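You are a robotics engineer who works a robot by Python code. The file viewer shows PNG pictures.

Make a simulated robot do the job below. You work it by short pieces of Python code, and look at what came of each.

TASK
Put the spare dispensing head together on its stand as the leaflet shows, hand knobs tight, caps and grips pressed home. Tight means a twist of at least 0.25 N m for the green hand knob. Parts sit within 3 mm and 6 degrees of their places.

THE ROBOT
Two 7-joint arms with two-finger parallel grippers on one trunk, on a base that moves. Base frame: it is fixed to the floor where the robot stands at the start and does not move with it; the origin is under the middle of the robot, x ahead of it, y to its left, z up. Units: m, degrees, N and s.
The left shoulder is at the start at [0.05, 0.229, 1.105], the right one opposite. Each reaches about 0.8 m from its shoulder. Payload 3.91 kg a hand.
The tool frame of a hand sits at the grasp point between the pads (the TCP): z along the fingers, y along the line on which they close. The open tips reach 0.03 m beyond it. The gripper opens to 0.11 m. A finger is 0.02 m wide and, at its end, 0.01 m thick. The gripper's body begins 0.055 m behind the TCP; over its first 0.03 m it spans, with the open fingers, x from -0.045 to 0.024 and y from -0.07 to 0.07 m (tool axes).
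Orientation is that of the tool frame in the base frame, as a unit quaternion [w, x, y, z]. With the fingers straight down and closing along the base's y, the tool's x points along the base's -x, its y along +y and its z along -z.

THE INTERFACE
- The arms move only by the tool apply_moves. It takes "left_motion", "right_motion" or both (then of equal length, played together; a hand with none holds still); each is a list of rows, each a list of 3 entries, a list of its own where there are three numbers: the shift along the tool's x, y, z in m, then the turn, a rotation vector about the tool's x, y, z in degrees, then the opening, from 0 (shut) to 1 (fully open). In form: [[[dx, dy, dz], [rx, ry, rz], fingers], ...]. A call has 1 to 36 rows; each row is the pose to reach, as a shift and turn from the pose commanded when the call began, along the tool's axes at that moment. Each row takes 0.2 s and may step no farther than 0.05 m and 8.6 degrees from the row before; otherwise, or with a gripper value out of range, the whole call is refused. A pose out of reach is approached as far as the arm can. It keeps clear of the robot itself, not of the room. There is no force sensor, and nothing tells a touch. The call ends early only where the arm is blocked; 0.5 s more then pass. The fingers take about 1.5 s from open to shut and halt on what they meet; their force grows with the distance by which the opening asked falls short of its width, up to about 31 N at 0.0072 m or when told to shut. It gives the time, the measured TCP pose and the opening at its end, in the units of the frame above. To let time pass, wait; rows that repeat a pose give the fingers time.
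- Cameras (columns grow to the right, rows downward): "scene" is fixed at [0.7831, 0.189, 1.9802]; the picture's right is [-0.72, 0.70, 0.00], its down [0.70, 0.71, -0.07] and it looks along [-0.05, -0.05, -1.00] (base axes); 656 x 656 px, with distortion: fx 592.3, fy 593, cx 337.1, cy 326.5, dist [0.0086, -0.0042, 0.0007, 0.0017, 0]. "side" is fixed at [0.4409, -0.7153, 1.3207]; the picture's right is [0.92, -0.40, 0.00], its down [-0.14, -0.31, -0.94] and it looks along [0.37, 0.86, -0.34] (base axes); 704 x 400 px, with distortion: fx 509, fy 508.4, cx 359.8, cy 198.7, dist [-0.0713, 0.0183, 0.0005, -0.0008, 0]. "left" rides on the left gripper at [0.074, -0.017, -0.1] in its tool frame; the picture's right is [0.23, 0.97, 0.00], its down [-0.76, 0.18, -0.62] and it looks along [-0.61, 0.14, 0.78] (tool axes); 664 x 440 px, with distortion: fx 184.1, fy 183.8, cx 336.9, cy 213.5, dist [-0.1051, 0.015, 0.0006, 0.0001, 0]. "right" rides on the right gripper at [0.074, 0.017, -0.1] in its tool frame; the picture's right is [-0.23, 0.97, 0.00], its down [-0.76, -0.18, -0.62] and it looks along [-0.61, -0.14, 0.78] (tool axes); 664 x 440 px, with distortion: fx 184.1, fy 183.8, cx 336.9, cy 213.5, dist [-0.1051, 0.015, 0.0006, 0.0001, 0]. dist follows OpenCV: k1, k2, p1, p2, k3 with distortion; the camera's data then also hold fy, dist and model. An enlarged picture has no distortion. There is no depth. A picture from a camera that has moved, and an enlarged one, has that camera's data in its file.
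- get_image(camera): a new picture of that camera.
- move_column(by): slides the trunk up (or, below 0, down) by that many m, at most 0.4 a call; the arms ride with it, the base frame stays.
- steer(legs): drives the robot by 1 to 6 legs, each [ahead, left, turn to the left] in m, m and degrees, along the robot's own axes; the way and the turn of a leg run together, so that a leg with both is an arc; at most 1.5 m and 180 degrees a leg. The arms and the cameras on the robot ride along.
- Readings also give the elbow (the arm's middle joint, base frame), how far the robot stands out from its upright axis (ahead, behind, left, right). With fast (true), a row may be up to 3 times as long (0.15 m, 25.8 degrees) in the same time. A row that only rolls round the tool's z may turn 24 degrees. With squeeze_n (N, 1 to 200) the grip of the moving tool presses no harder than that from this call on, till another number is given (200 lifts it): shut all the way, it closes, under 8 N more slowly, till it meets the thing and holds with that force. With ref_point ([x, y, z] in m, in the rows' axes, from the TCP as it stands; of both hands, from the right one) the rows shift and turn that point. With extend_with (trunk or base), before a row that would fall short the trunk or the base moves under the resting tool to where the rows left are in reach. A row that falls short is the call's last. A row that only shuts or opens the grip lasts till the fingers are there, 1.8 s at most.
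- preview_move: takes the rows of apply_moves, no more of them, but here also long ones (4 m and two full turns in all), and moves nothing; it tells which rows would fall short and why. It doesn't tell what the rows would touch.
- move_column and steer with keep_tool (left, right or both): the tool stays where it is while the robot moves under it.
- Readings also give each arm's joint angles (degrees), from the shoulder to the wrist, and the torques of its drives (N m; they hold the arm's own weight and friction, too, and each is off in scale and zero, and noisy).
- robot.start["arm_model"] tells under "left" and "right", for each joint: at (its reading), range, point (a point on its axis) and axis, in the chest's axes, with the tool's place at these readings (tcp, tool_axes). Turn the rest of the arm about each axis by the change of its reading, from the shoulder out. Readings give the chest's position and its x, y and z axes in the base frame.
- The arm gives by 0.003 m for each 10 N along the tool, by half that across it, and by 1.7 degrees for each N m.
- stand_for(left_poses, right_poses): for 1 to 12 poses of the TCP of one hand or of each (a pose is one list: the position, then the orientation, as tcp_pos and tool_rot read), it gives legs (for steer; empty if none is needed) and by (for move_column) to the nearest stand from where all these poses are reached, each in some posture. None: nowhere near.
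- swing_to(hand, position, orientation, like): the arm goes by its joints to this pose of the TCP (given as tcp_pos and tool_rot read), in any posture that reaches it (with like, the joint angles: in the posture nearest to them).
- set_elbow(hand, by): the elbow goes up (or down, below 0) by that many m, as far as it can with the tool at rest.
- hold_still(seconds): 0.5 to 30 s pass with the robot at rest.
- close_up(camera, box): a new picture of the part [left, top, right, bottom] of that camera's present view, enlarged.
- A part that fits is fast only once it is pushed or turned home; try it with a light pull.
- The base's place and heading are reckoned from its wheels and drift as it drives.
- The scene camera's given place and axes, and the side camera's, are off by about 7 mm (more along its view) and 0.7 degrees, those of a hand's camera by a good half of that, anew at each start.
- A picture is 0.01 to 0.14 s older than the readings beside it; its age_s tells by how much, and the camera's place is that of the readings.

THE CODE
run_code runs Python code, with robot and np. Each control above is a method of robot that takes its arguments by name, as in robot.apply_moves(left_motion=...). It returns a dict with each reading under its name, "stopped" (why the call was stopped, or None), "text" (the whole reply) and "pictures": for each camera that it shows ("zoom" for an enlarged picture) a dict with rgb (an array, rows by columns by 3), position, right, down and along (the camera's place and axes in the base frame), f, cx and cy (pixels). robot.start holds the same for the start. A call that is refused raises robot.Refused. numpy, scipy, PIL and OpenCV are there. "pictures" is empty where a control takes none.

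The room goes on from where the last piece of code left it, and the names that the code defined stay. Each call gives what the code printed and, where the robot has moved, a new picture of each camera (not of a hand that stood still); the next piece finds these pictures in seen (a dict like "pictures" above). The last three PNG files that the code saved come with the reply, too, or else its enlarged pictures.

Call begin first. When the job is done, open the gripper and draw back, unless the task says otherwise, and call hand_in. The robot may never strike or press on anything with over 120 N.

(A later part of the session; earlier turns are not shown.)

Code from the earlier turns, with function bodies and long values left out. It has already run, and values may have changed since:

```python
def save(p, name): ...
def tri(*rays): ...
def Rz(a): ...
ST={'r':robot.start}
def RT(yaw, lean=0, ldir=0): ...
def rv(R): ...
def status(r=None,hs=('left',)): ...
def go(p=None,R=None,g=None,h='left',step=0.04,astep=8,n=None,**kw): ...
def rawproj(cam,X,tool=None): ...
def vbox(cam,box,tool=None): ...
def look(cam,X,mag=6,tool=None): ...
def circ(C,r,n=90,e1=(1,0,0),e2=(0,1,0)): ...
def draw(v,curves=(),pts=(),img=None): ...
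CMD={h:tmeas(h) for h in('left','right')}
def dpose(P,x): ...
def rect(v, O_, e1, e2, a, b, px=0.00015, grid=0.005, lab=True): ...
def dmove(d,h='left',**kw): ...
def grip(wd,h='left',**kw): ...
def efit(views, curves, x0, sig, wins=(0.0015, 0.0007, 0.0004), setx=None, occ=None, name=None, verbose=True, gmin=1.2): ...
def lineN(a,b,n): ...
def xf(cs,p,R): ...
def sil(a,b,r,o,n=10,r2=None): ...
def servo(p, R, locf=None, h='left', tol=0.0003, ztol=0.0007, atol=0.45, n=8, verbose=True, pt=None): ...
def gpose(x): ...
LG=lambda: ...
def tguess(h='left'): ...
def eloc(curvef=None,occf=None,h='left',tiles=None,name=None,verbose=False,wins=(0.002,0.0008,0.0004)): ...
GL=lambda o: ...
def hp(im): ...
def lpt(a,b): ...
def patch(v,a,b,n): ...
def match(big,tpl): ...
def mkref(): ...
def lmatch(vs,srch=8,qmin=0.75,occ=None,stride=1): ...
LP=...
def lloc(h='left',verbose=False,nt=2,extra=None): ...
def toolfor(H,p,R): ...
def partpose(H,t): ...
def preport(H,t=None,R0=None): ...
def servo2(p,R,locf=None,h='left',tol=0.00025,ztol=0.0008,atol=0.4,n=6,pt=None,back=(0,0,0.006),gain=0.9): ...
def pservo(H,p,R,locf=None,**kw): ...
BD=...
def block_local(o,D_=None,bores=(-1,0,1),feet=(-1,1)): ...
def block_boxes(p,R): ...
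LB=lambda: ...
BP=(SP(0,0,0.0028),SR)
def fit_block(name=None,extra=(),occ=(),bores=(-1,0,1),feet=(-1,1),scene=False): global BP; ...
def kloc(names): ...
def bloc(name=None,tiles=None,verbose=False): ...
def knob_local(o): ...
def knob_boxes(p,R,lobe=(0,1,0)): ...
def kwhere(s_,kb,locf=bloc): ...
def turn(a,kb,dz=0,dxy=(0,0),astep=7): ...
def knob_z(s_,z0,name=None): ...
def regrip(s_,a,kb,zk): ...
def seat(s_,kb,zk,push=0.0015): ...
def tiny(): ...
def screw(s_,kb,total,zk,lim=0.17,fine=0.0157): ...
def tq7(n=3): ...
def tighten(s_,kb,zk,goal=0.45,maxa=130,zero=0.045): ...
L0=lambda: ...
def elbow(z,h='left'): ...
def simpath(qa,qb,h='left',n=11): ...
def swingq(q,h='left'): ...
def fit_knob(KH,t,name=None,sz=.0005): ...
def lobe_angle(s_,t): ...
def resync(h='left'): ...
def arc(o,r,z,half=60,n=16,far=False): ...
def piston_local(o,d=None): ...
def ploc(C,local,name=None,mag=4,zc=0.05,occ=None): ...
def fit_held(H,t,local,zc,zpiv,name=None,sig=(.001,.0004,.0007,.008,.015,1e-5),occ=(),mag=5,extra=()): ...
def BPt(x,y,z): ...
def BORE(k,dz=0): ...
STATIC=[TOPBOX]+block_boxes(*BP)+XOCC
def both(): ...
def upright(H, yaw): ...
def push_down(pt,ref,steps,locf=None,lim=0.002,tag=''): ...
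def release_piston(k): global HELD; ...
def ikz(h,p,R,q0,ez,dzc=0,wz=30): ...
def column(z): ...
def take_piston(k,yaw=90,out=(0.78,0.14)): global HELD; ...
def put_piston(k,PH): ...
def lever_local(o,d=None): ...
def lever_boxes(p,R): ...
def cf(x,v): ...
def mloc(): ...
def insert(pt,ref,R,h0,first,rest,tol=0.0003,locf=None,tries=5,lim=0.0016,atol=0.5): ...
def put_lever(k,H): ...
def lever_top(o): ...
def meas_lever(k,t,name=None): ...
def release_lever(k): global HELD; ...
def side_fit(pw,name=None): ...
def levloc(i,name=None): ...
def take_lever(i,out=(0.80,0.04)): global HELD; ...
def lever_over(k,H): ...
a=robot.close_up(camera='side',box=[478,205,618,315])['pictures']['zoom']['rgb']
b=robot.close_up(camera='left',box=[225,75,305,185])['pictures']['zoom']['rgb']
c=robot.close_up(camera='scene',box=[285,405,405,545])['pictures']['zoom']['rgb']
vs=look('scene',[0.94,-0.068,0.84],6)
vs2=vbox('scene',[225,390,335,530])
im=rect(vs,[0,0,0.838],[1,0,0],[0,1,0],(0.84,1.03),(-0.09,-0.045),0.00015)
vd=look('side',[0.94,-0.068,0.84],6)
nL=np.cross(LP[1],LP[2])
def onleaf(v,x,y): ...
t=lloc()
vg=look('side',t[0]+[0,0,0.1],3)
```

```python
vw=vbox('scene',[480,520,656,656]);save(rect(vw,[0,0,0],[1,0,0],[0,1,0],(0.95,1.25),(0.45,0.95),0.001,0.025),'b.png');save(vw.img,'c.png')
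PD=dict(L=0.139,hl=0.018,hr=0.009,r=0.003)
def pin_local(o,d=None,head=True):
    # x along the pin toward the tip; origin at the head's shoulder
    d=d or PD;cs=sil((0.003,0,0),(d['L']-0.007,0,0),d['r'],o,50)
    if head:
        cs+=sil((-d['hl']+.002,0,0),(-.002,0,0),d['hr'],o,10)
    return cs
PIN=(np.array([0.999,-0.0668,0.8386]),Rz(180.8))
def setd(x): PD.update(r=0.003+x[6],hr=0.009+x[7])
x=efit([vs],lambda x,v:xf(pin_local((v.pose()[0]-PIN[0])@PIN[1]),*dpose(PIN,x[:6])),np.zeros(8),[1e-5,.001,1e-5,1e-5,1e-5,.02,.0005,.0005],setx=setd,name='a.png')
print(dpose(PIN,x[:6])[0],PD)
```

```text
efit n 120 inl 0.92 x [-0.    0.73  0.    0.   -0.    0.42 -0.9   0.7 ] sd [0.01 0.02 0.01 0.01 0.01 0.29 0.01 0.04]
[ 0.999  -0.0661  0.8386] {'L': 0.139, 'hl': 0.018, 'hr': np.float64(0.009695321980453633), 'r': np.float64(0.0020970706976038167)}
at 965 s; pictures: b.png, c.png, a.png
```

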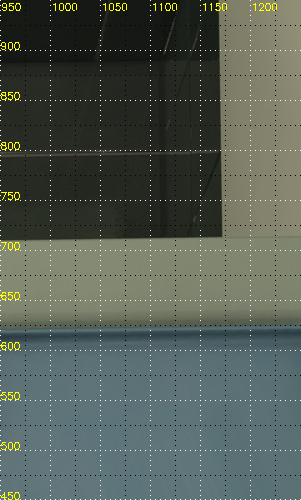

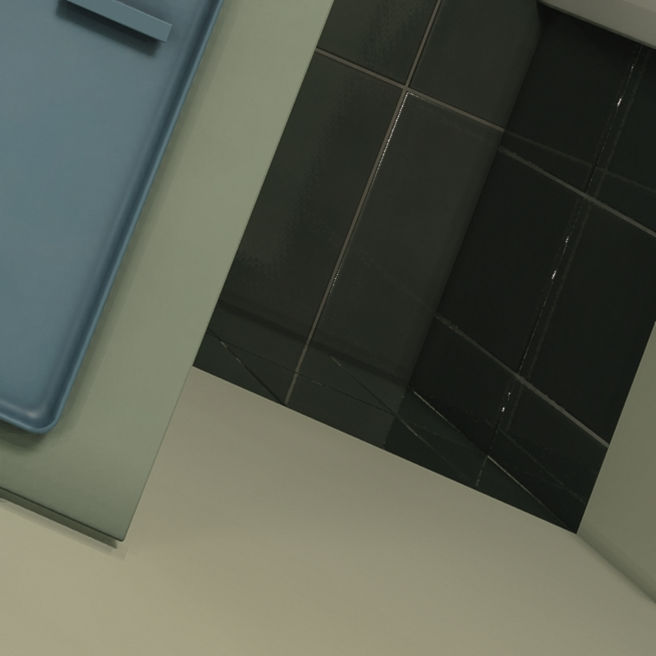

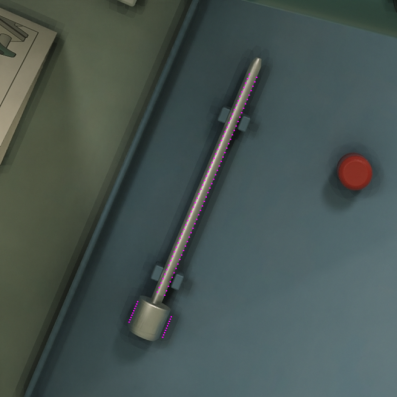

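```python
print(vw.onz(122,540,0.823))
PD.update(r=0.003,hr=0.009);PIN=(np.array([0.9995,-0.0669,0.8386]),Rz(180.83))
go([0.80,-0.05,1.10]);go([0.86,0.0,1.08],RT(180));column(1.21);status()
RP=RT(180.83,5,0.83)
GP=PIN[0]+PIN[1]@[-0.0115,0,0]-RP@[0,0,0.023]
print(GP)
go([0.93,-0.04,0.97],RP,g=0.032/.11);go(GP+[-0.004,0,0.05],RP,step=0.02);status()
t=lloc(verbose=True);print(t[0]-CMD['left'][0])
v=look('left',PIN[0]+[-.01,0,0],4,t)
save(draw(v,xf(pin_local((v.pose()[0]-PIN[0])@PIN[1])+[circ((-PD['hl'],0,0),.009,30,(0,1,0),(0,0,1)),circ((0,0,0),.009,30,(0,1,0),(0,0,1))],*PIN)),'a.png')
```

```text
[1.1114 0.3652 0.823 ]
left t 971.3 p [0.8589 0.     1.0197] err mm [ 0.4 -0.4  0.3] deg [ 0.02  0.11 -0.13] w 0.0184 
   q [86.9, 109.3, -88.4, 105.9, -89.3, 88.6, 46.6] tq [2.16, 0.78, 6.02, -0.07, -0.16, -0.15, 0.12] chz 1.2121 elb [0.64 0.2  1.22]
[ 1.009  -0.0668  0.8615]
left t 973.7 p [ 1.0051 -0.0688  0.9107] err mm [ 0.1 -2.  -0.8] deg [-0.06  0.21  0.01] w 0.0314 
   q [76.3, 78.5, -95.4, 64.4, -87.2, 67.9, 37.1] tq [8.72, 3.72, 5.26, -0.37, -0.18, -0.23, 0.17] chz 1.2122 elb [0.74 0.08 1.19]
WARN lloc few 0
[-0.0003 -0.0016 -0.0011]
at 974 s; pictures: scene, right, left, side, a.png
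```

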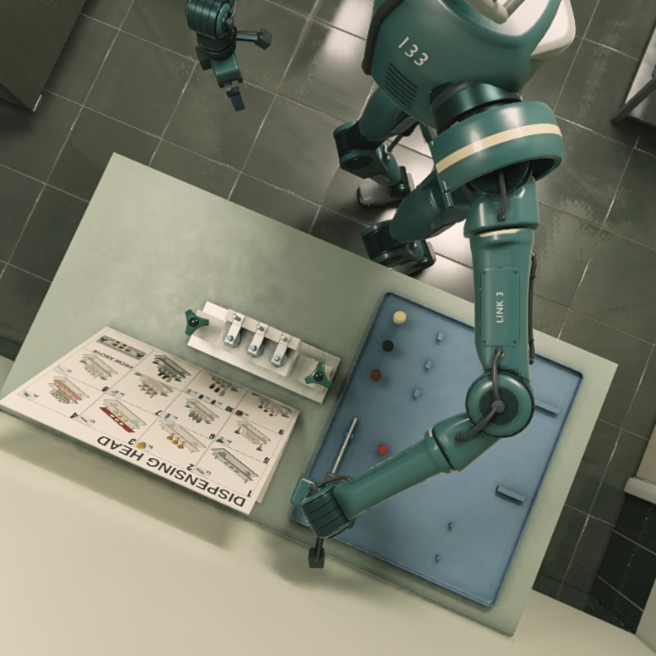

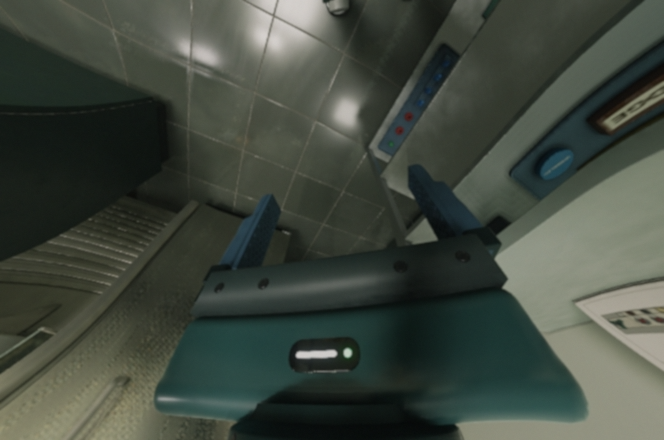

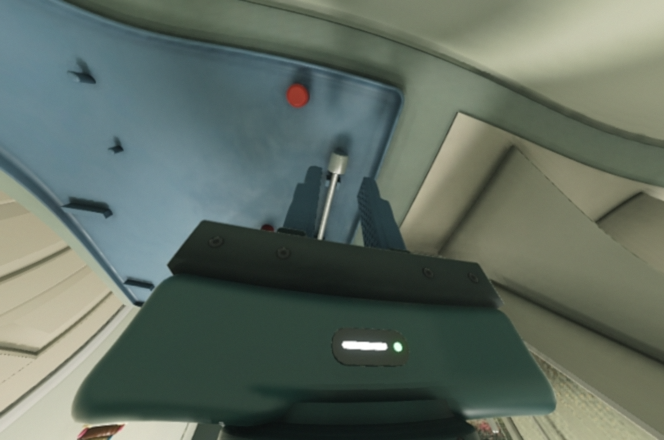

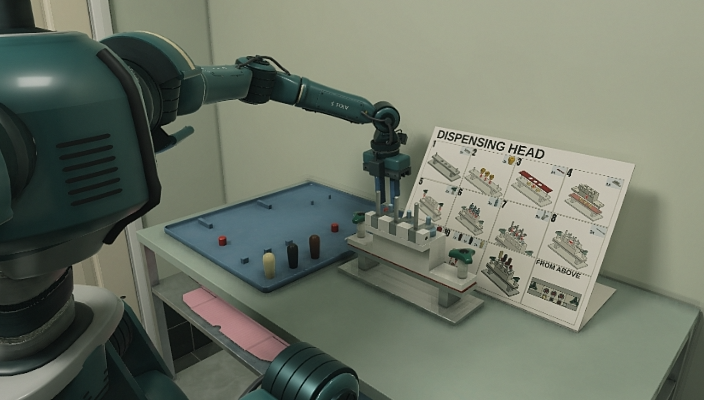

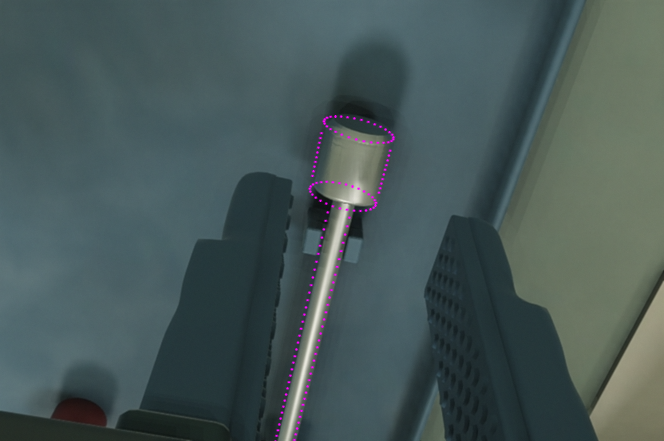

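```python
def pin_local2(o):
    cs=pin_local(o);a=np.radians(np.linspace(25,155,14))
    cs.append(np.c_[0*a-.0003,.0089*np.cos(a),.0089*np.sin(a)])
    a=np.radians(np.linspace(-155,-25,14));cs.append(np.c_[0*a-PD['hl']+.0003,.0086*np.cos(a),.0086*np.sin(a)])
    return cs
def pinloc(name=None):
    t0=tguess();q,_=rawproj('left',PIN[0]+PIN[1]@[.005,0,0],t0);bw,bh=664/4,440/4;x0=np.clip(q[0,0]-bw/2,0,664-bw);y0=np.clip(q[0,1]-bh/2,0,440-bh)
    return eloc(lambda o:xf(pin_local2((o-PIN[0])@PIN[1]),*PIN),lambda:[],tiles=[[x0,y0,x0+bw,y0+bh]],name=name,wins=(.0012,.0006,.0004),verbose=bool(name))
t=pinloc('a.png');CMD['left']=(t[0].copy(),CMD['left'][1])
go(GP+[0,0,0.025],RP,step=0.01);servo(GP+[0,0,0.025],RP,pinloc,tol=.0008,ztol=.0015,n=3)
dmove([0,0,-0.023],step=0.008);tg=servo2(GP,RP,pinloc,tol=0.0005,ztol=0.001,n=5,back=(0,0,.004));tg=pinloc('b.png');status();print((tg[0]-GP)*1e3)
```

```text
efit n 99 inl 0.79 x [-0.9   0.83  0.75  0.21  0.8   0.87] sd [0.15 0.1  0.33 1.29 1.27 0.58]
 servo 0.41 -> left [-0.39 -0.14  0.35] [ 0.09 -0.12 -0.02]
 servo 1.03/0.14 0.95/0.22 0.09/0.13 -> left [-0.06  0.07  0.32] [ 0.08 -0.1   0.01]
efit n 73 inl 0.79 x [ 0.81 -0.49 -0.39 -0.05  0.1  -0.53] sd [0.12 0.05 0.21 1.3  1.28 0.85]
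left t 978.3 p [ 1.0088 -0.066   0.861 ] err mm [1.1 0.7 0.3] deg [-0.08  0.1   0.01] w 0.0314 
   q [73.4, 73.6, -101.9, 57.3, -81.3, 60.0, 33.9] tq [9.14, 3.58, 4.79, -1.22, -0.07, -0.21, 0.1] chz 1.2111 elb [0.75 0.06 1.18]
[ 0.042  -0.0717 -0.3477]
at 978 s; pictures: scene, left, side, a.png, b.png
```

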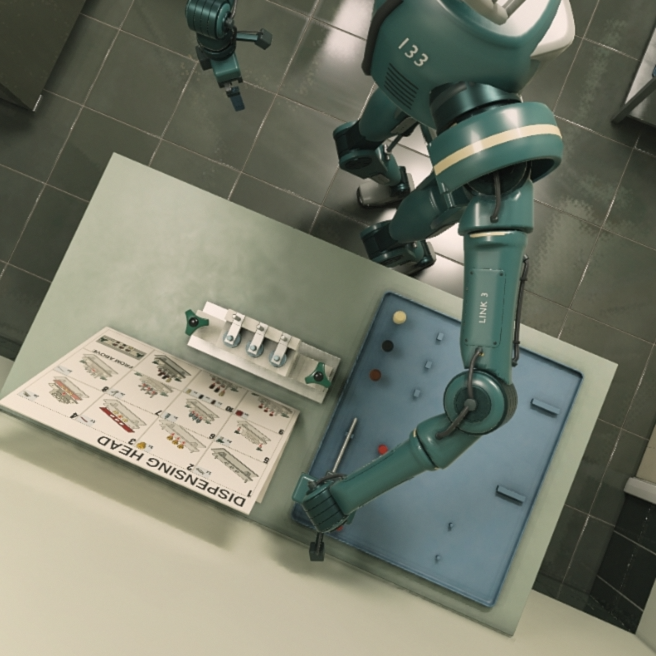

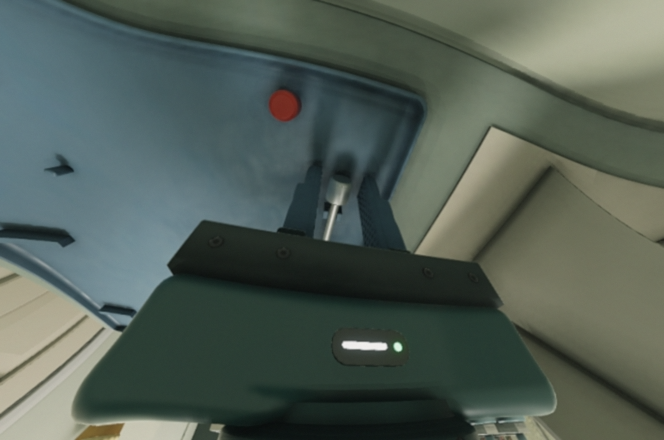

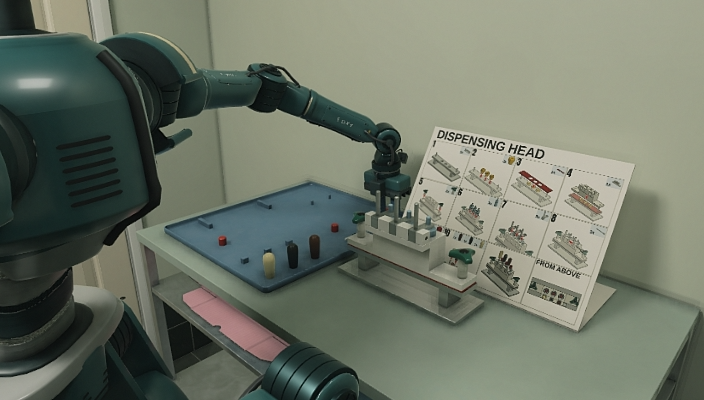

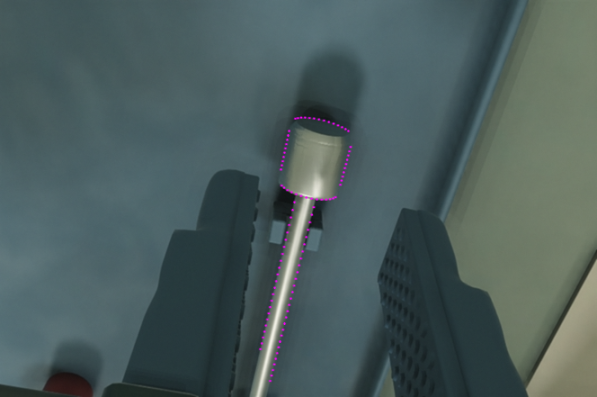

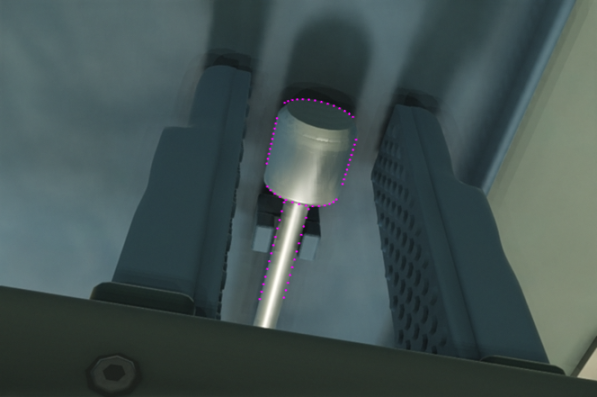

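```python
w=grip(0,squeeze_n=7);print(w);w=grip(0,squeeze_n=200);print('w',w);assert 0.015<w<0.02
NH=(tg[1].T@(PIN[0]-tg[0]),tg[1].T@PIN[1]);NH=(NH[0]*[1,0,1]+[0,0.00015,0],NH[1]);print(NH[0],rv(NH[1]))
dmove([0,0,0.01],step=0.003);dmove([0,0,0.01],step=0.005);status()
t=tguess();pp=partpose(NH,t)
def pin_all(o): return pin_local(o)+[np.array([[PD['L']-.001,0,0],[PD['L'],0,0]])]
v=look('side',pp[0]+pp[1]@[.11,0,0]);a=draw(v,xf(pin_all((v.pose()[0]-pp[0])@pp[1]),*pp))
v=look('left',pp[0],4,t);b=draw(v,xf(pin_local2((v.pose()[0]-pp[0])@pp[1]),*pp));save(a,'a.png');save(b,'b.png')
```

```text
0.0172
w 0.0167
[-0.0114  0.0001  0.0217] [  0.0307 175.1032   0.1214]
left t 982.6 p [ 1.0099 -0.0666  0.8804] err mm [ 2.2  0.1 -0.3] deg [-0.08  0.1   0.01] w 0.0167 
   q [76.0, 75.5, -101.0, 59.9, -83.4, 62.9, 35.1] tq [9.7, 3.86, 5.14, -0.58, -0.21, -0.06, 0.14] chz 1.2111 elb [0.75 0.07 1.19]
at 983 s; pictures: scene, left, side, a.png, b.png
```

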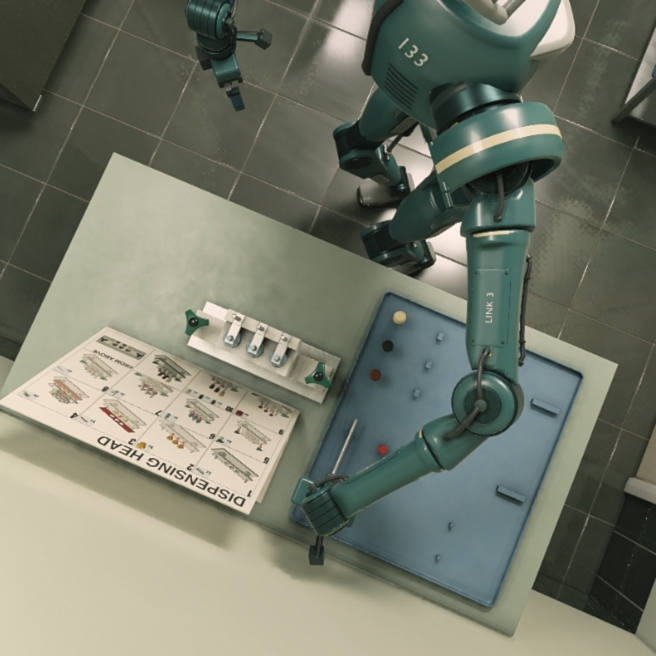

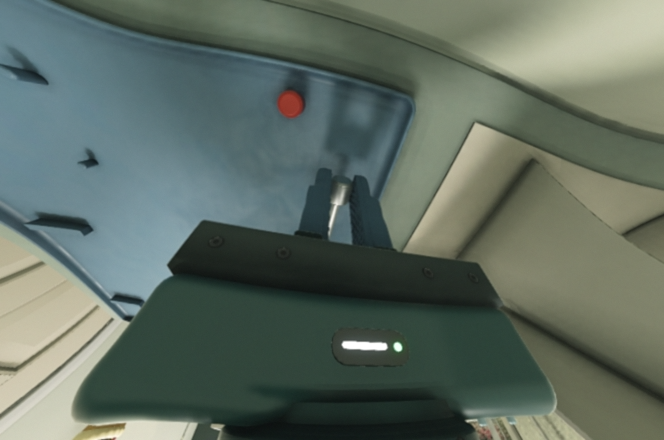

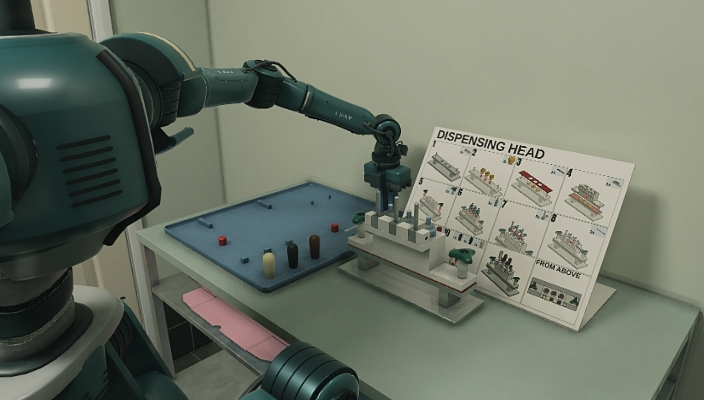

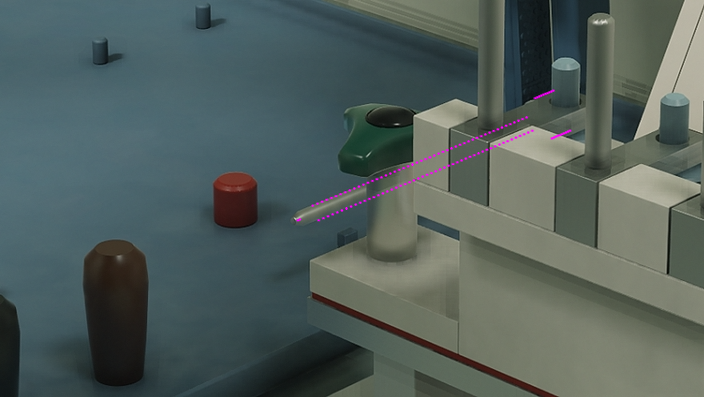

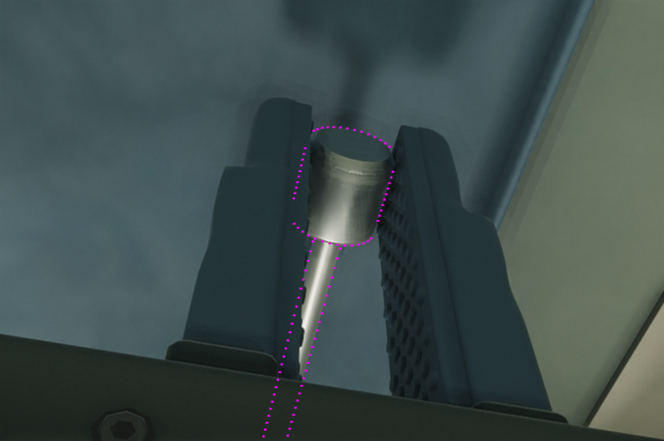

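```python
HELD=[([-0.003,0,.0225],[.011,.009,.009]),([-0.08,0,.016],[.07,.004,.009])]
dmove([-0.01,0,0.05],step=0.02);go([0.93,-0.03,1.10]);RN=toolfor(NH,[0,0,0],BP[1]@Rz(90))[1]
go([0.80,-0.05,1.11],RN);elbow(1.22);status()
HOLE=BPt(-BD['px'],-BD['hy'],0.081);print(HOLE,BD)
AX=BP[1][:,1]
def pintool(s,dz=0): return toolfor(NH,HOLE+AX*(s-PD['L'])+[0,0,dz],BP[1]@Rz(90))
p,R=pintool(-0.03,0.125);print(p)
go(p,R);status();t=lloc(verbose=True);CMD['left']=(t[0].copy(),CMD['left'][1]);pp=partpose(NH,t)
v=look('side',pp[0]+pp[1]@[.07,0,0],4);a=draw(v,xf(pin_all((v.pose()[0]-pp[0])@pp[1]),*pp));save(a,'a.png')
```

```text
left t 988.8 p [ 0.801  -0.05    1.1094] err mm [ 1.  -0.  -0.6] deg [-0.05  0.11 -0.12] w 0.0167 
   q [90.1, 109.3, -72.8, 117.9, -79.2, 101.1, -29.0] tq [2.95, 0.0, 5.66, -0.76, -0.12, -0.22, 0.11] chz 1.2114 elb [0.64 0.21 1.22]
[ 0.7812 -0.3539  0.9587] {'hx': np.float64(0.02394376087971761), 'hy': np.float64(0.067747488055595), 'ht': np.float64(0.06996018147719059), 'ox': np.float64(0.045769497899289587), 'lx': np.float64(0.02594357968015708), 'lt': np.float64(0.09187810562462662), 'gap': np.float64(0.008543105591262938), 'fy': np.float64(0.13764139087635438), 'ft': np.float64(0.01207498114718234), 'px': np.float64(0.035850208008168565), 'pz': np.float64(0.08118036050662199), 'pr': np.float64(0.0031183764413523912), 'br': np.float64(0.015416804441233488), 'fr': 0.00485, 'oz': 0.058}
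[ 0.7834 -0.5325  1.1061]
left t 991.8 p [ 0.7871 -0.5337  1.1053] err mm [ 3.6 -1.2 -0.8] deg [ 0.02  0.01 -0.12] w 0.0167 
   q [93.6, 18.1, -78.4, 48.0, -95.3, 97.0, -9.6] tq [17.49, 0.66, 4.65, 0.75, -0.12, -0.23, 0.17] chz 1.2129 elb [ 0.72 -0.23  1.23]
lloc n 235 res 0.022 [ 0.3   1.71 -1.31  0.67 -0.57  0.54]
at 992 s; pictures: scene, left, side, a.png
```

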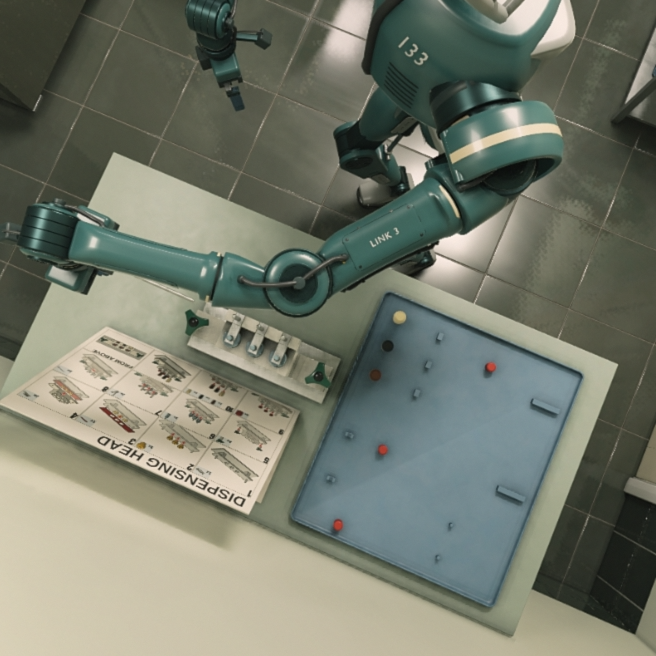

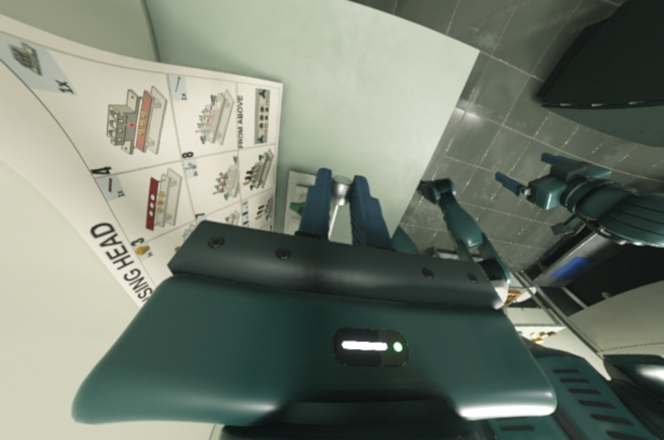

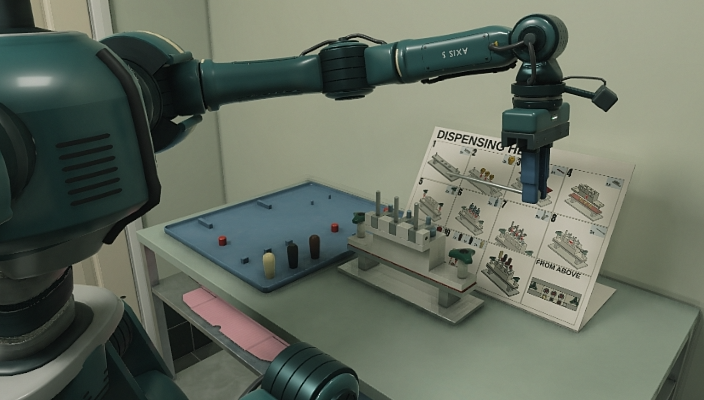

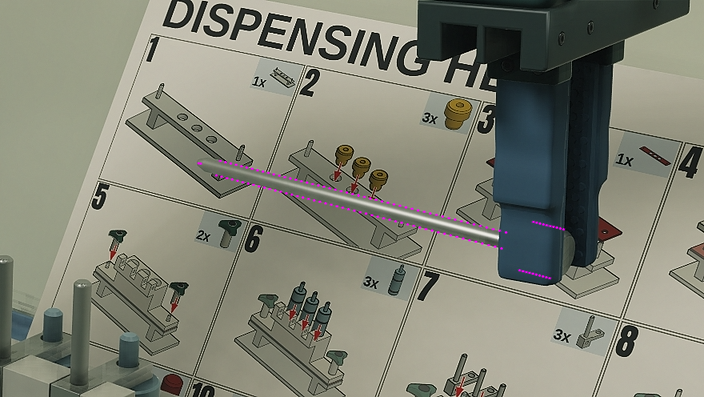

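```python
go(*pintool(-0.03,0.04),step=0.02);t=lloc();CMD['left']=(t[0].copy(),CMD['left'][1])
go(*pintool(-0.025,0.0),step=0.01);status();t=lloc(verbose=True);pp=partpose(NH,t)
TIP=np.array([PD['L'],0,0])
def pinviews(t,names=('a.png','b.png'),cen=.10):
    pp=partpose(NH,t);X=pp[0]+pp[1]@[cen,0,0];out=[]
    for cam,nm in zip(('side','scene'),names):
        v=look(cam,X);o=v.pose()[0];e2=np.cross(AX,X-o);e2/=np.linalg.norm(e2);e2*=np.sign(e2[2]) if cam=='side' else np.sign(e2[0])
        im=rect(v,pp[0],pp[1][:,0],e2,(0.02,0.18),(-0.0125,0.0125),0.000125,0.005);out.append(im)
    save(np.vstack(out),names[0]);return out
pinviews(t);print((pp[0]+pp[1]@TIP-HOLE)@BP[1]*1e3,rv((BP[1]@Rz(90)).T@pp[1]))
v=look('side',HOLE-AX*0.02);save(draw(v,xf(pin_all((v.pose()[0]-pp[0])@pp[1]),*pp)+[circ(HOLE,.0036,24,BP[1][:,0],BP[1][:,2])]),'b.png')
```

```text
left t 994.3 p [ 0.7824 -0.5279  0.9809] err mm [-0.9 -0.4 -0.2] deg [-0.05  0.11 -0.12] w 0.0167 
   q [81.9, 21.1, -81.4, 54.0, -98.8, 85.3, -7.0] tq [17.5, 0.66, 5.35, 1.18, -0.13, -0.18, 0.13] chz 1.2129 elb [ 0.72 -0.22  1.18]
lloc n 122 res 0.023 [-0.58  0.94  0.36  0.86 -0.43  0.21]
[ -1.4825 -24.1256   0.2875] [ 0.0815 -0.0013 -0.1073]
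at 994 s; pictures: scene, left, side, a.png, b.png
```

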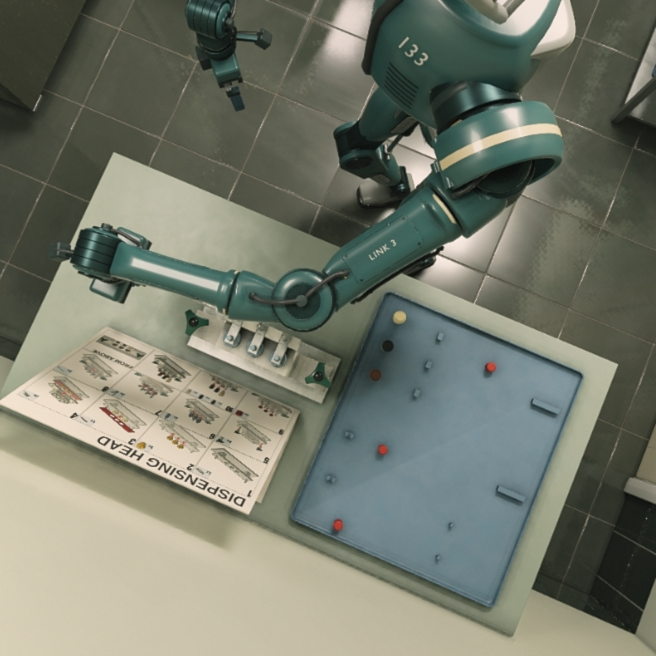

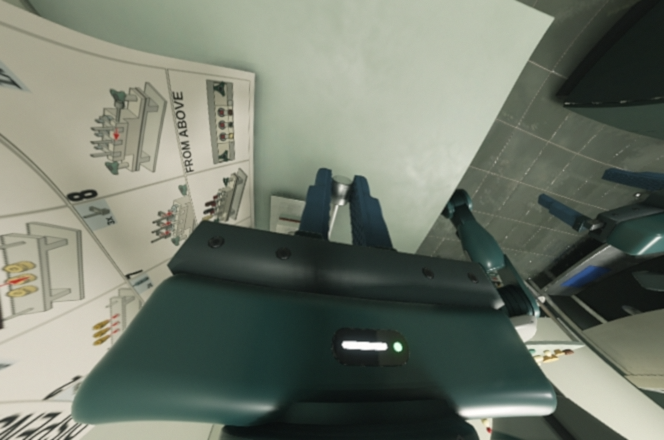

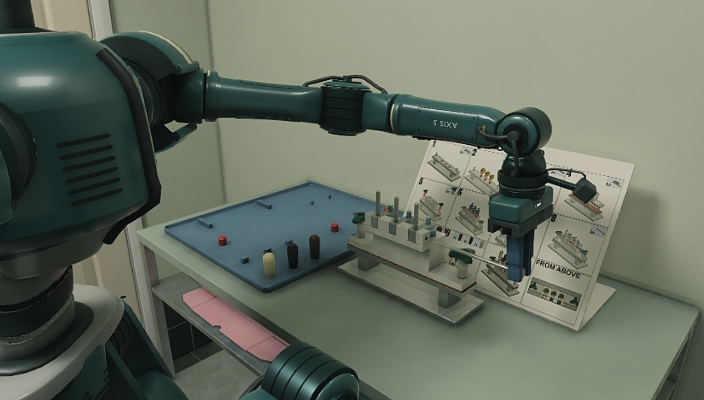

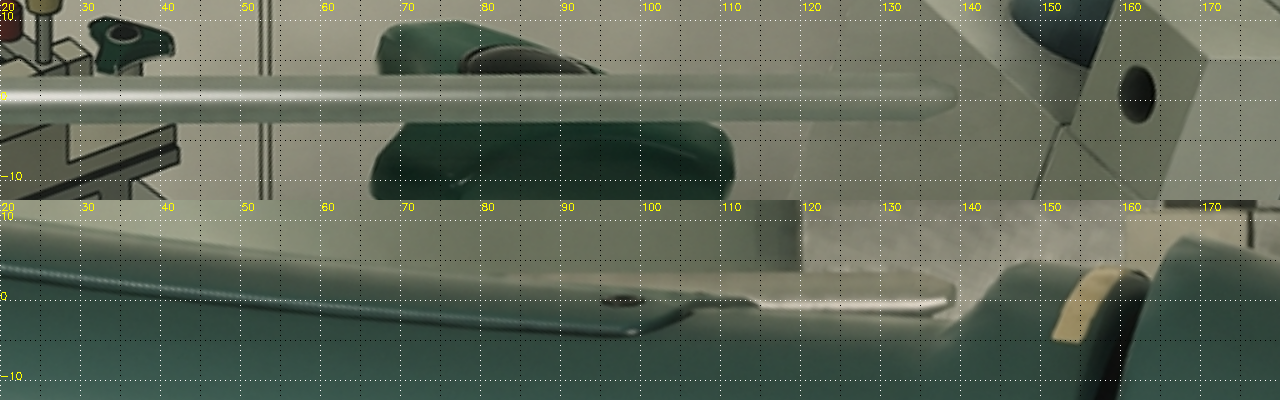

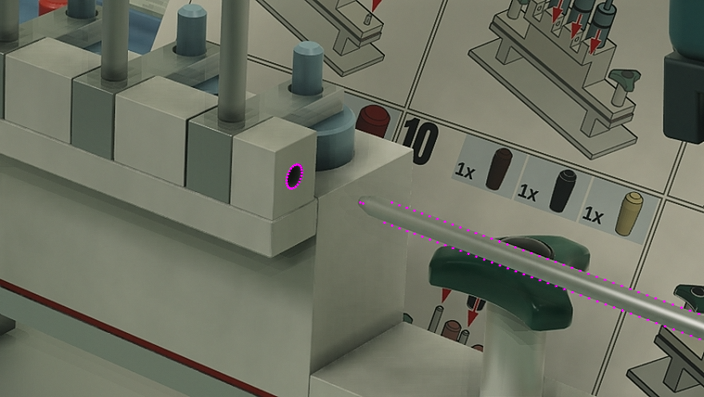

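```python
NH=(NH[0],NH[1]@Rz(-0.19))
TIPT=NH[0]+NH[1]@TIP
def pinerr(t):
    pp=partpose(NH,t);return (pp[0]+pp[1]@TIP-HOLE)@BP[1],(pp[0]-HOLE)@BP[1]
p,R=pintool(-0.006);go(p,R,step=0.005)
t=servo(HOLE-AX*0.004,R,lloc,pt=TIPT,tol=0.0005,ztol=0.0004,n=6);print(np.round(np.array(pinerr(t))*1e3,2))
def feed(steps,lim=0.002,corr=0.6):
    t=lloc();d0=(t[0]-CMD['left'][0])@AX
    for ds in steps:
        tip,hd=pinerr(t);s=max(tip[1],0);f=np.clip(s/0.05,0,1);e=(1-f)*tip+f*hd
        c=-corr*np.clip(e*[1,0,1],-.001,.001);c[np.abs(e)<0.0003]=0
        dmove(AX*ds+BP[1]@c,check=False,step=0.003);t=lloc();tip,hd=pinerr(t);lag=-((t[0]-CMD['left'][0])@AX-d0)
        print('tip',np.round(tip*1e3,2),'head',np.round(hd*1e3,2),'lag %.1f'%(lag*1e3),'lat',np.round(((t[0]-CMD['left'][0])@BP[1])[[0,2]]*1e3,1),'tq',ST['r']['left_joint torques'],ST['r']['left_gripper_width'])
        if lag>lim: print('resisting');break
    return t
t=feed([.003,.003,.003,.004,.004,.003,.003,.004]);pinviews(t)
v=look('side',HOLE-AX*0.0);save(v.img,'b.png')
```

```text
servo 0.75 0.65 0.06 -> left [0.04 0.04 0.34] [ 0.06 -0.11  0.29]
[[  -0.05   -4.04   -0.34]
 [  -0.76 -143.03   -0.2 ]]
tip [ 0.2  -0.54 -0.64] head [  -0.56 -139.53   -0.53] lag -0.5 lat [-0.9 -0.4] tq [16.85, 0.8, 5.69, 1.1, -0.08, -0.14, 0.14] 0.0167
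tip [0.21 2.44 0.65] head [  -0.42 -136.56    0.76] lag -0.5 lat [-0.8  0.5] tq [17.18, 0.32, 6.03, 0.99, 0.02, -0.07, 0.1] 0.0167
tip [-0.04  4.84  0.55] head [  -0.78 -134.15    0.74] lag 0.1 lat [-1.2  0.9] tq [16.55, 0.83, 5.9, 1.26, 0.0, -0.07, 0.1] 0.0167
tip [-0.22  8.91  0.1 ] head [  -0.83 -130.09    0.27] lag 0.0 lat [-1.2  0.7] tq [16.3, 1.03, 5.88, 0.68, 0.02, -0.11, 0.06] 0.0167
tip [-0.08 12.81 -0.29] head [  -0.73 -126.19   -0.31] lag 0.1 lat [-1.3  0.1] tq [16.48, 0.68, 5.9, 0.62, 0.0, -0.04, 0.07] 0.0167
tip [-0.11 16.2  -0.32] head [  -0.81 -122.79   -0.38] lag -0.3 lat [-1.4  0.1] tq [16.25, 0.91, 6.01, 0.76, 0.0, -0.06, 0.1] 0.0167
tip [ 0.03 19.01  0.03] head [  -0.7  -119.99    0.16] lag -0.1 lat [-1.5  0.4] tq [15.97, 1.09, 6.13, 0.97, -0.06, -0.21, 0.13] 0.0167
tip [ 0.17 23.73  0.47] head [  -0.61 -115.26    0.62] lag -0.8 lat [-1.4  0.9] tq [16.25, 0.94, 6.15, 0.79, 0.01, -0.11, 0.09] 0.0167
at 1002 s; pictures: scene, left, side, a.png, b.png
```

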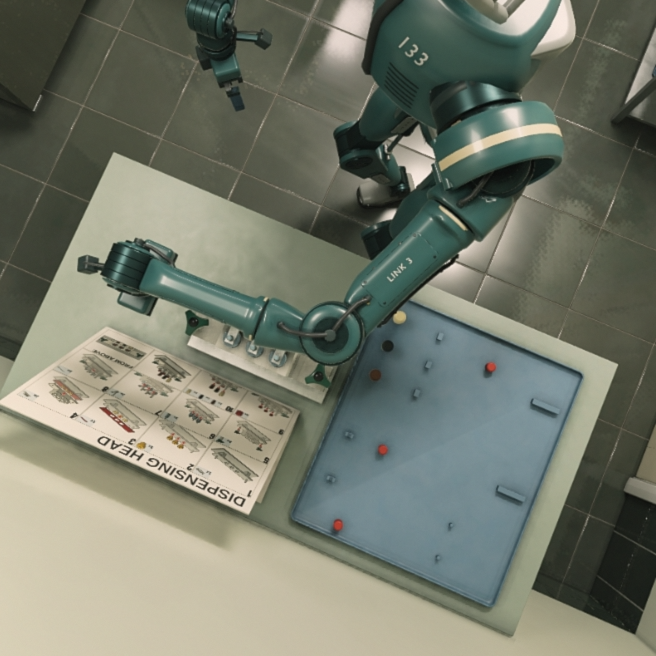

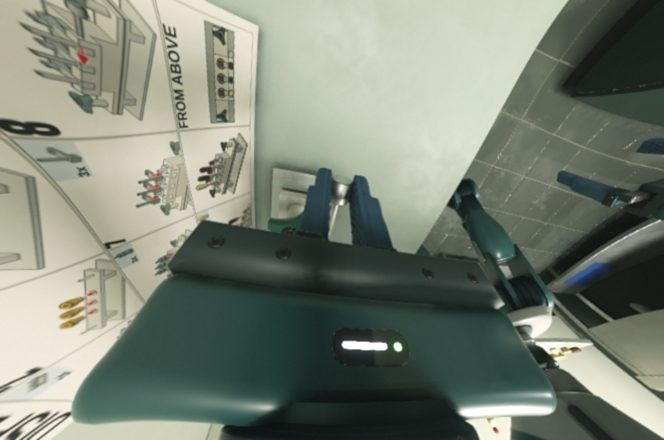

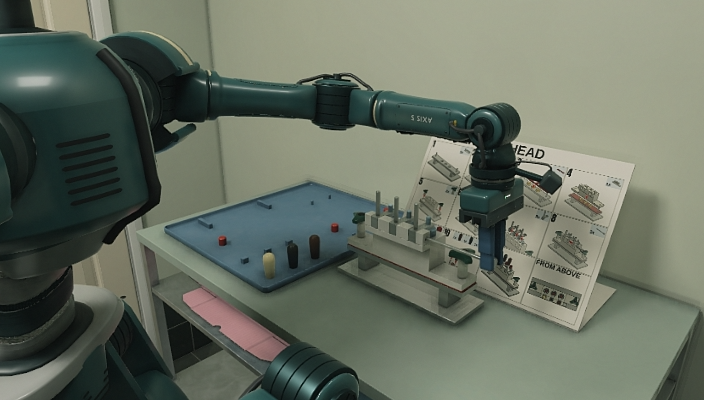

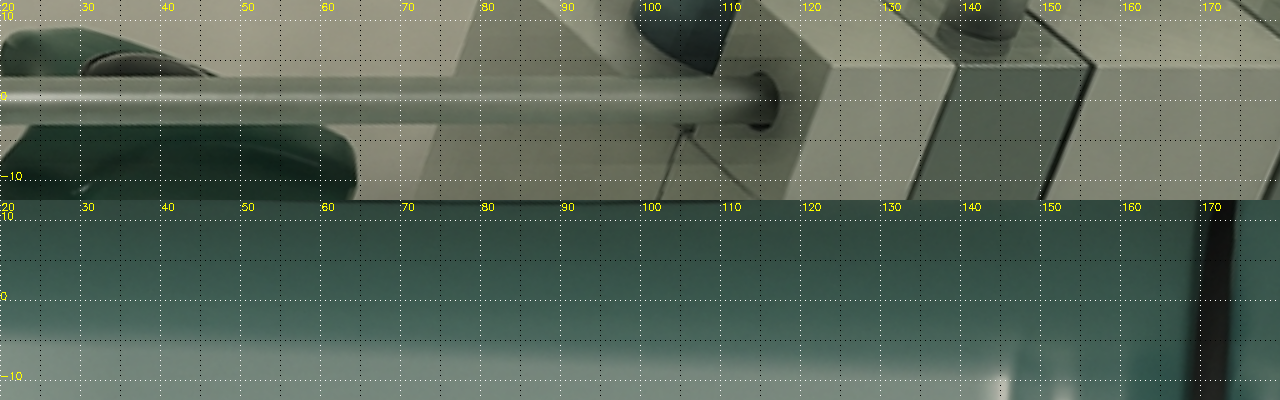

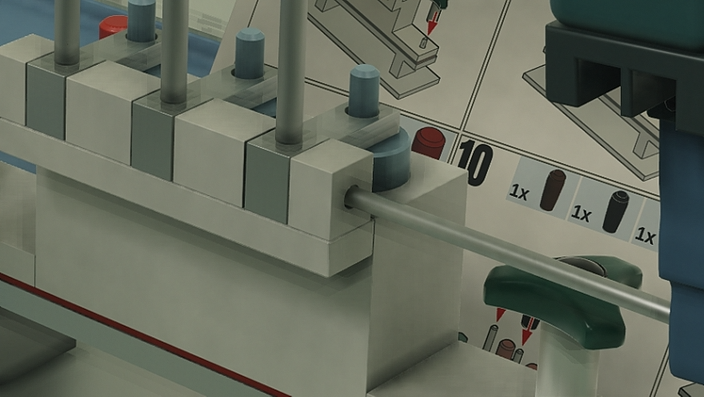

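```python
p0,R0=CMD['left'];Rn=Rz(0.22)@R0;go(p0+R0@TIPT-Rn@TIPT,Rn,check=False)
t=feed([.004,.004,.004,.007,.007,.007,.005,.005,.005,.005,.005,.007,.007])
v=look('side',HOLE-AX*0.02,5);save(v.img,'b.png')
```

```text
tip [-0.8  27.26 -0.34] head [  -0.23 -111.73   -0.16] lag 0.5 lat [-1.9  0.3] tq [16.05, 1.25, 6.09, 1.08, -0.11, -0.17, 0.15] 0.0167
tip [-0.64 31.3  -0.4 ] head [  -0.23 -107.69   -0.25] lag 0.5 lat [-2.2  0.2] tq [15.62, 1.35, 6.04, 0.64, 0.03, -0.09, 0.04] 0.0167
tip [ 0.16 34.43 -0.19] head [   0.81 -104.57   -0.34] lag 1.4 lat [-1.3 -0.1] tq [16.05, 0.96, 6.12, 0.61, -0.04, -0.1, 0.07] 0.0167
tip [-0.29 42.25  0.21] head [  0.22 -96.75   0.45] lag 0.5 lat [-1.6  0.7] tq [15.55, 1.01, 6.32, 1.09, 0.02, -0.05, 0.1] 0.0167
tip [-0.57 48.84 -0.28] head [ -0.06 -90.15  -0.04] lag 0.9 lat [-1.8  0.5] tq [15.36, 1.7, 6.22, 1.19, -0.07, -0.1, 0.15] 0.0167
tip [-0.31 56.31 -0.33] head [  0.23 -82.69  -0.12] lag 0.4 lat [-1.5  0.4] tq [15.44, 1.15, 6.38, 0.9, -0.04, -0.1, 0.08] 0.0167
tip [-0.6  61.72 -0.27] head [ -0.27 -77.28  -0.21] lag 0.1 lat [-2.   0.3] tq [14.91, 0.55, 6.2, 0.45, 0.08, -0.01, 0.14] 0.0167
tip [ 0.06 67.22 -0.29] head [  0.54 -71.78  -0.28] lag -0.4 lat [-1.2  0.2] tq [14.4, 1.17, 6.3, 0.92, 0.02, -0.13, 0.1] 0.0167
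tip [-0.25 71.58 -0.32] head [  0.23 -67.42  -0.38] lag 0.2 lat [-1.2  0.1] tq [14.07, 1.61, 6.28, 0.96, -0.07, -0.14, 0.14] 0.0167
tip [ 0.11 76.04 -0.3 ] head [  0.63 -62.96  -0.33] lag 0.8 lat [-0.8 -0. ] tq [14.16, 1.59, 6.51, 0.85, 0.01, -0.15, 0.12] 0.0167
tip [-0.31 81.12 -0.39] head [  0.25 -57.88  -0.24] lag 0.6 lat [-0.8 -0.1] tq [14.74, 0.92, 6.46, 0.74, -0.01, -0.04, 0.05] 0.0167
tip [-0.54 87.61 -0.35] head [ -0.27 -51.39  -0.17] lag 1.1 lat [-1.4 -0.1] tq [14.25, 1.24, 6.67, 0.57, 0.08, -0.08, 0.12] 0.0167
tip [-0.62 95.17 -0.41] head [ -0.42 -43.83  -0.29] lag 0.6 lat [-1.5 -0.2] tq [13.81, 1.37, 6.52, 1.03, 0.06, -0.1, 0.13] 0.0167
at 1014 s; pictures: scene, left, side, b.png
```

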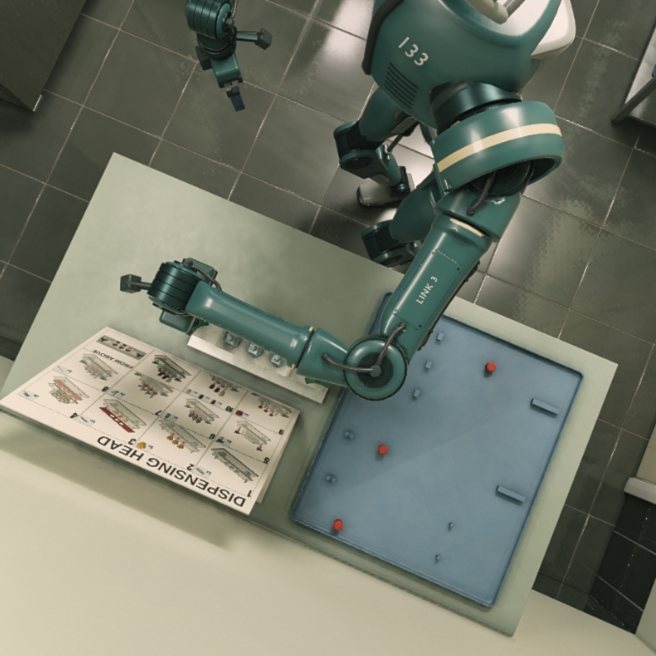

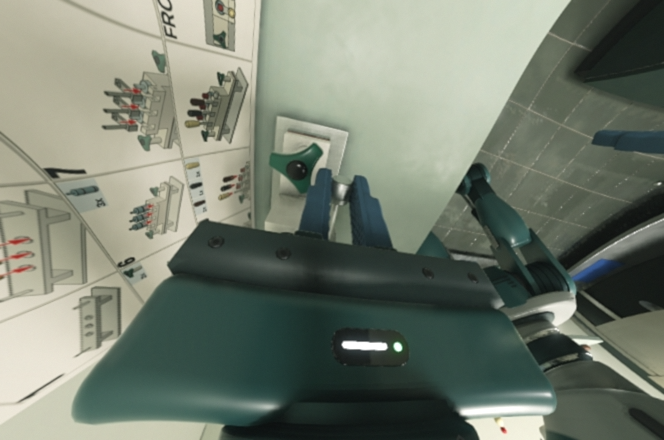

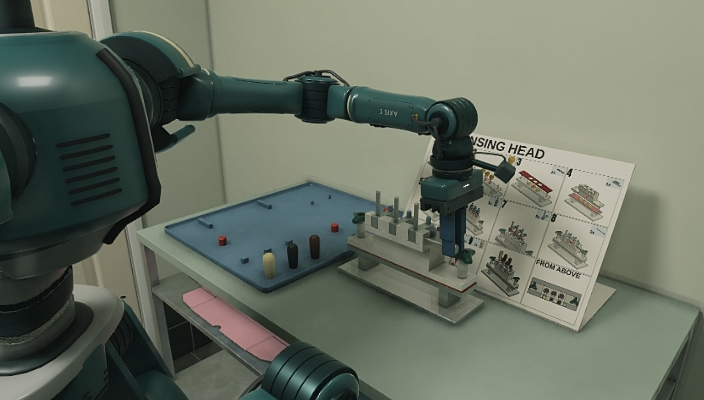

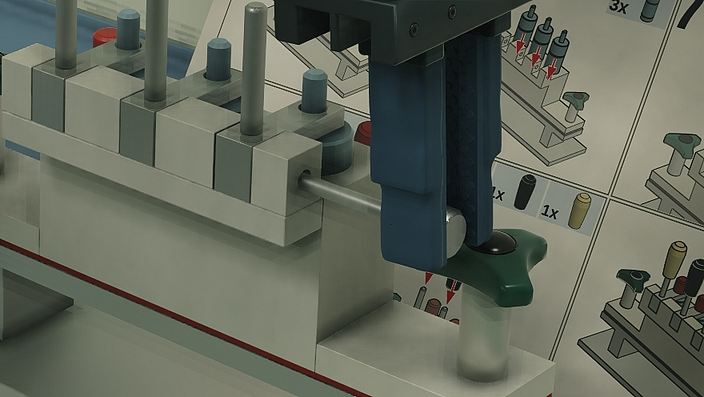

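```python
t=feed([.005,.005,.005,.005,.005,.005,.004,.003,.002,.002],lim=0.0018)
v=look('side',HOLE+AX*0.04,4);save(v.img,'b.png');v=look('left',HOLE,4,t);save(v.img,'a.png')
```

```text
tip [ -0.55 100.83   0.22] head [  0.05 -38.17   0.43] lag -0.7 lat [-1.2  0.3] tq [13.87, 1.08, 6.59, 0.95, -0.09, -0.07, 0.08] 0.0167
tip [ -0.5  104.31  -0.21] head [ -0.42 -34.69   0.04] lag 0.8 lat [-1.7  0.2] tq [13.33, 1.76, 6.46, 1.08, 0.11, -0.1, 0.2] 0.0167
tip [ -0.24 110.15   0.24] head [  0.37 -28.85   0.44] lag -0.0 lat [-1.2  0.6] tq [13.58, 1.8, 6.71, 1.18, -0.12, -0.1, 0.15] 0.0167
tip [ -0.57 114.53  -0.03] head [ -0.51 -24.47   0.16] lag 0.6 lat [-1.9  0.6] tq [13.41, 1.51, 6.53, 0.45, 0.2, 0.03, 0.21] 0.0167
tip [ -0.56 119.32  -0.31] head [ -0.46 -19.68  -0.16] lag 0.8 lat [-2.1  0.3] tq [12.76, 1.71, 6.31, 1.03, 0.15, -0.09, 0.23] 0.0167
tip [ -0.4  124.62  -0.33] head [ -0.34 -14.38  -0.12] lag 0.5 lat [-2.3  0.3] tq [12.89, 1.73, 6.13, 0.92, 0.06, -0.06, 0.18] 0.0167
tip [ -0.24 129.47   0.01] head [ 0.32 -9.53  0.22] lag -0.4 lat [-1.8  0.6] tq [13.47, 1.72, 6.86, 1.11, 0.0, -0.12, 0.04] 0.0167
tip [ -0.63 131.74  -0.19] head [-0.49 -7.26  0.  ] lag 0.4 lat [-2.5  0.4] tq [12.78, 1.55, 6.62, 0.89, 0.1, -0.11, 0.13] 0.0167
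tip [  0.03 133.44  -0.39] head [ 0.57 -5.56 -0.25] lag 0.7 lat [-1.6  0.2] tq [12.9, 2.16, 6.81, 0.4, -0.1, -0.13, 0.06] 0.0167
tip [ -0.55 135.63   0.32] head [-0.13 -3.37  0.53] lag 0.5 lat [-2.  1.] tq [12.8, 1.93, 6.64, 1.0, -0.06, -0.19, 0.12] 0.0167
at 1020 s; pictures: scene, left, side, b.png, a.png
```

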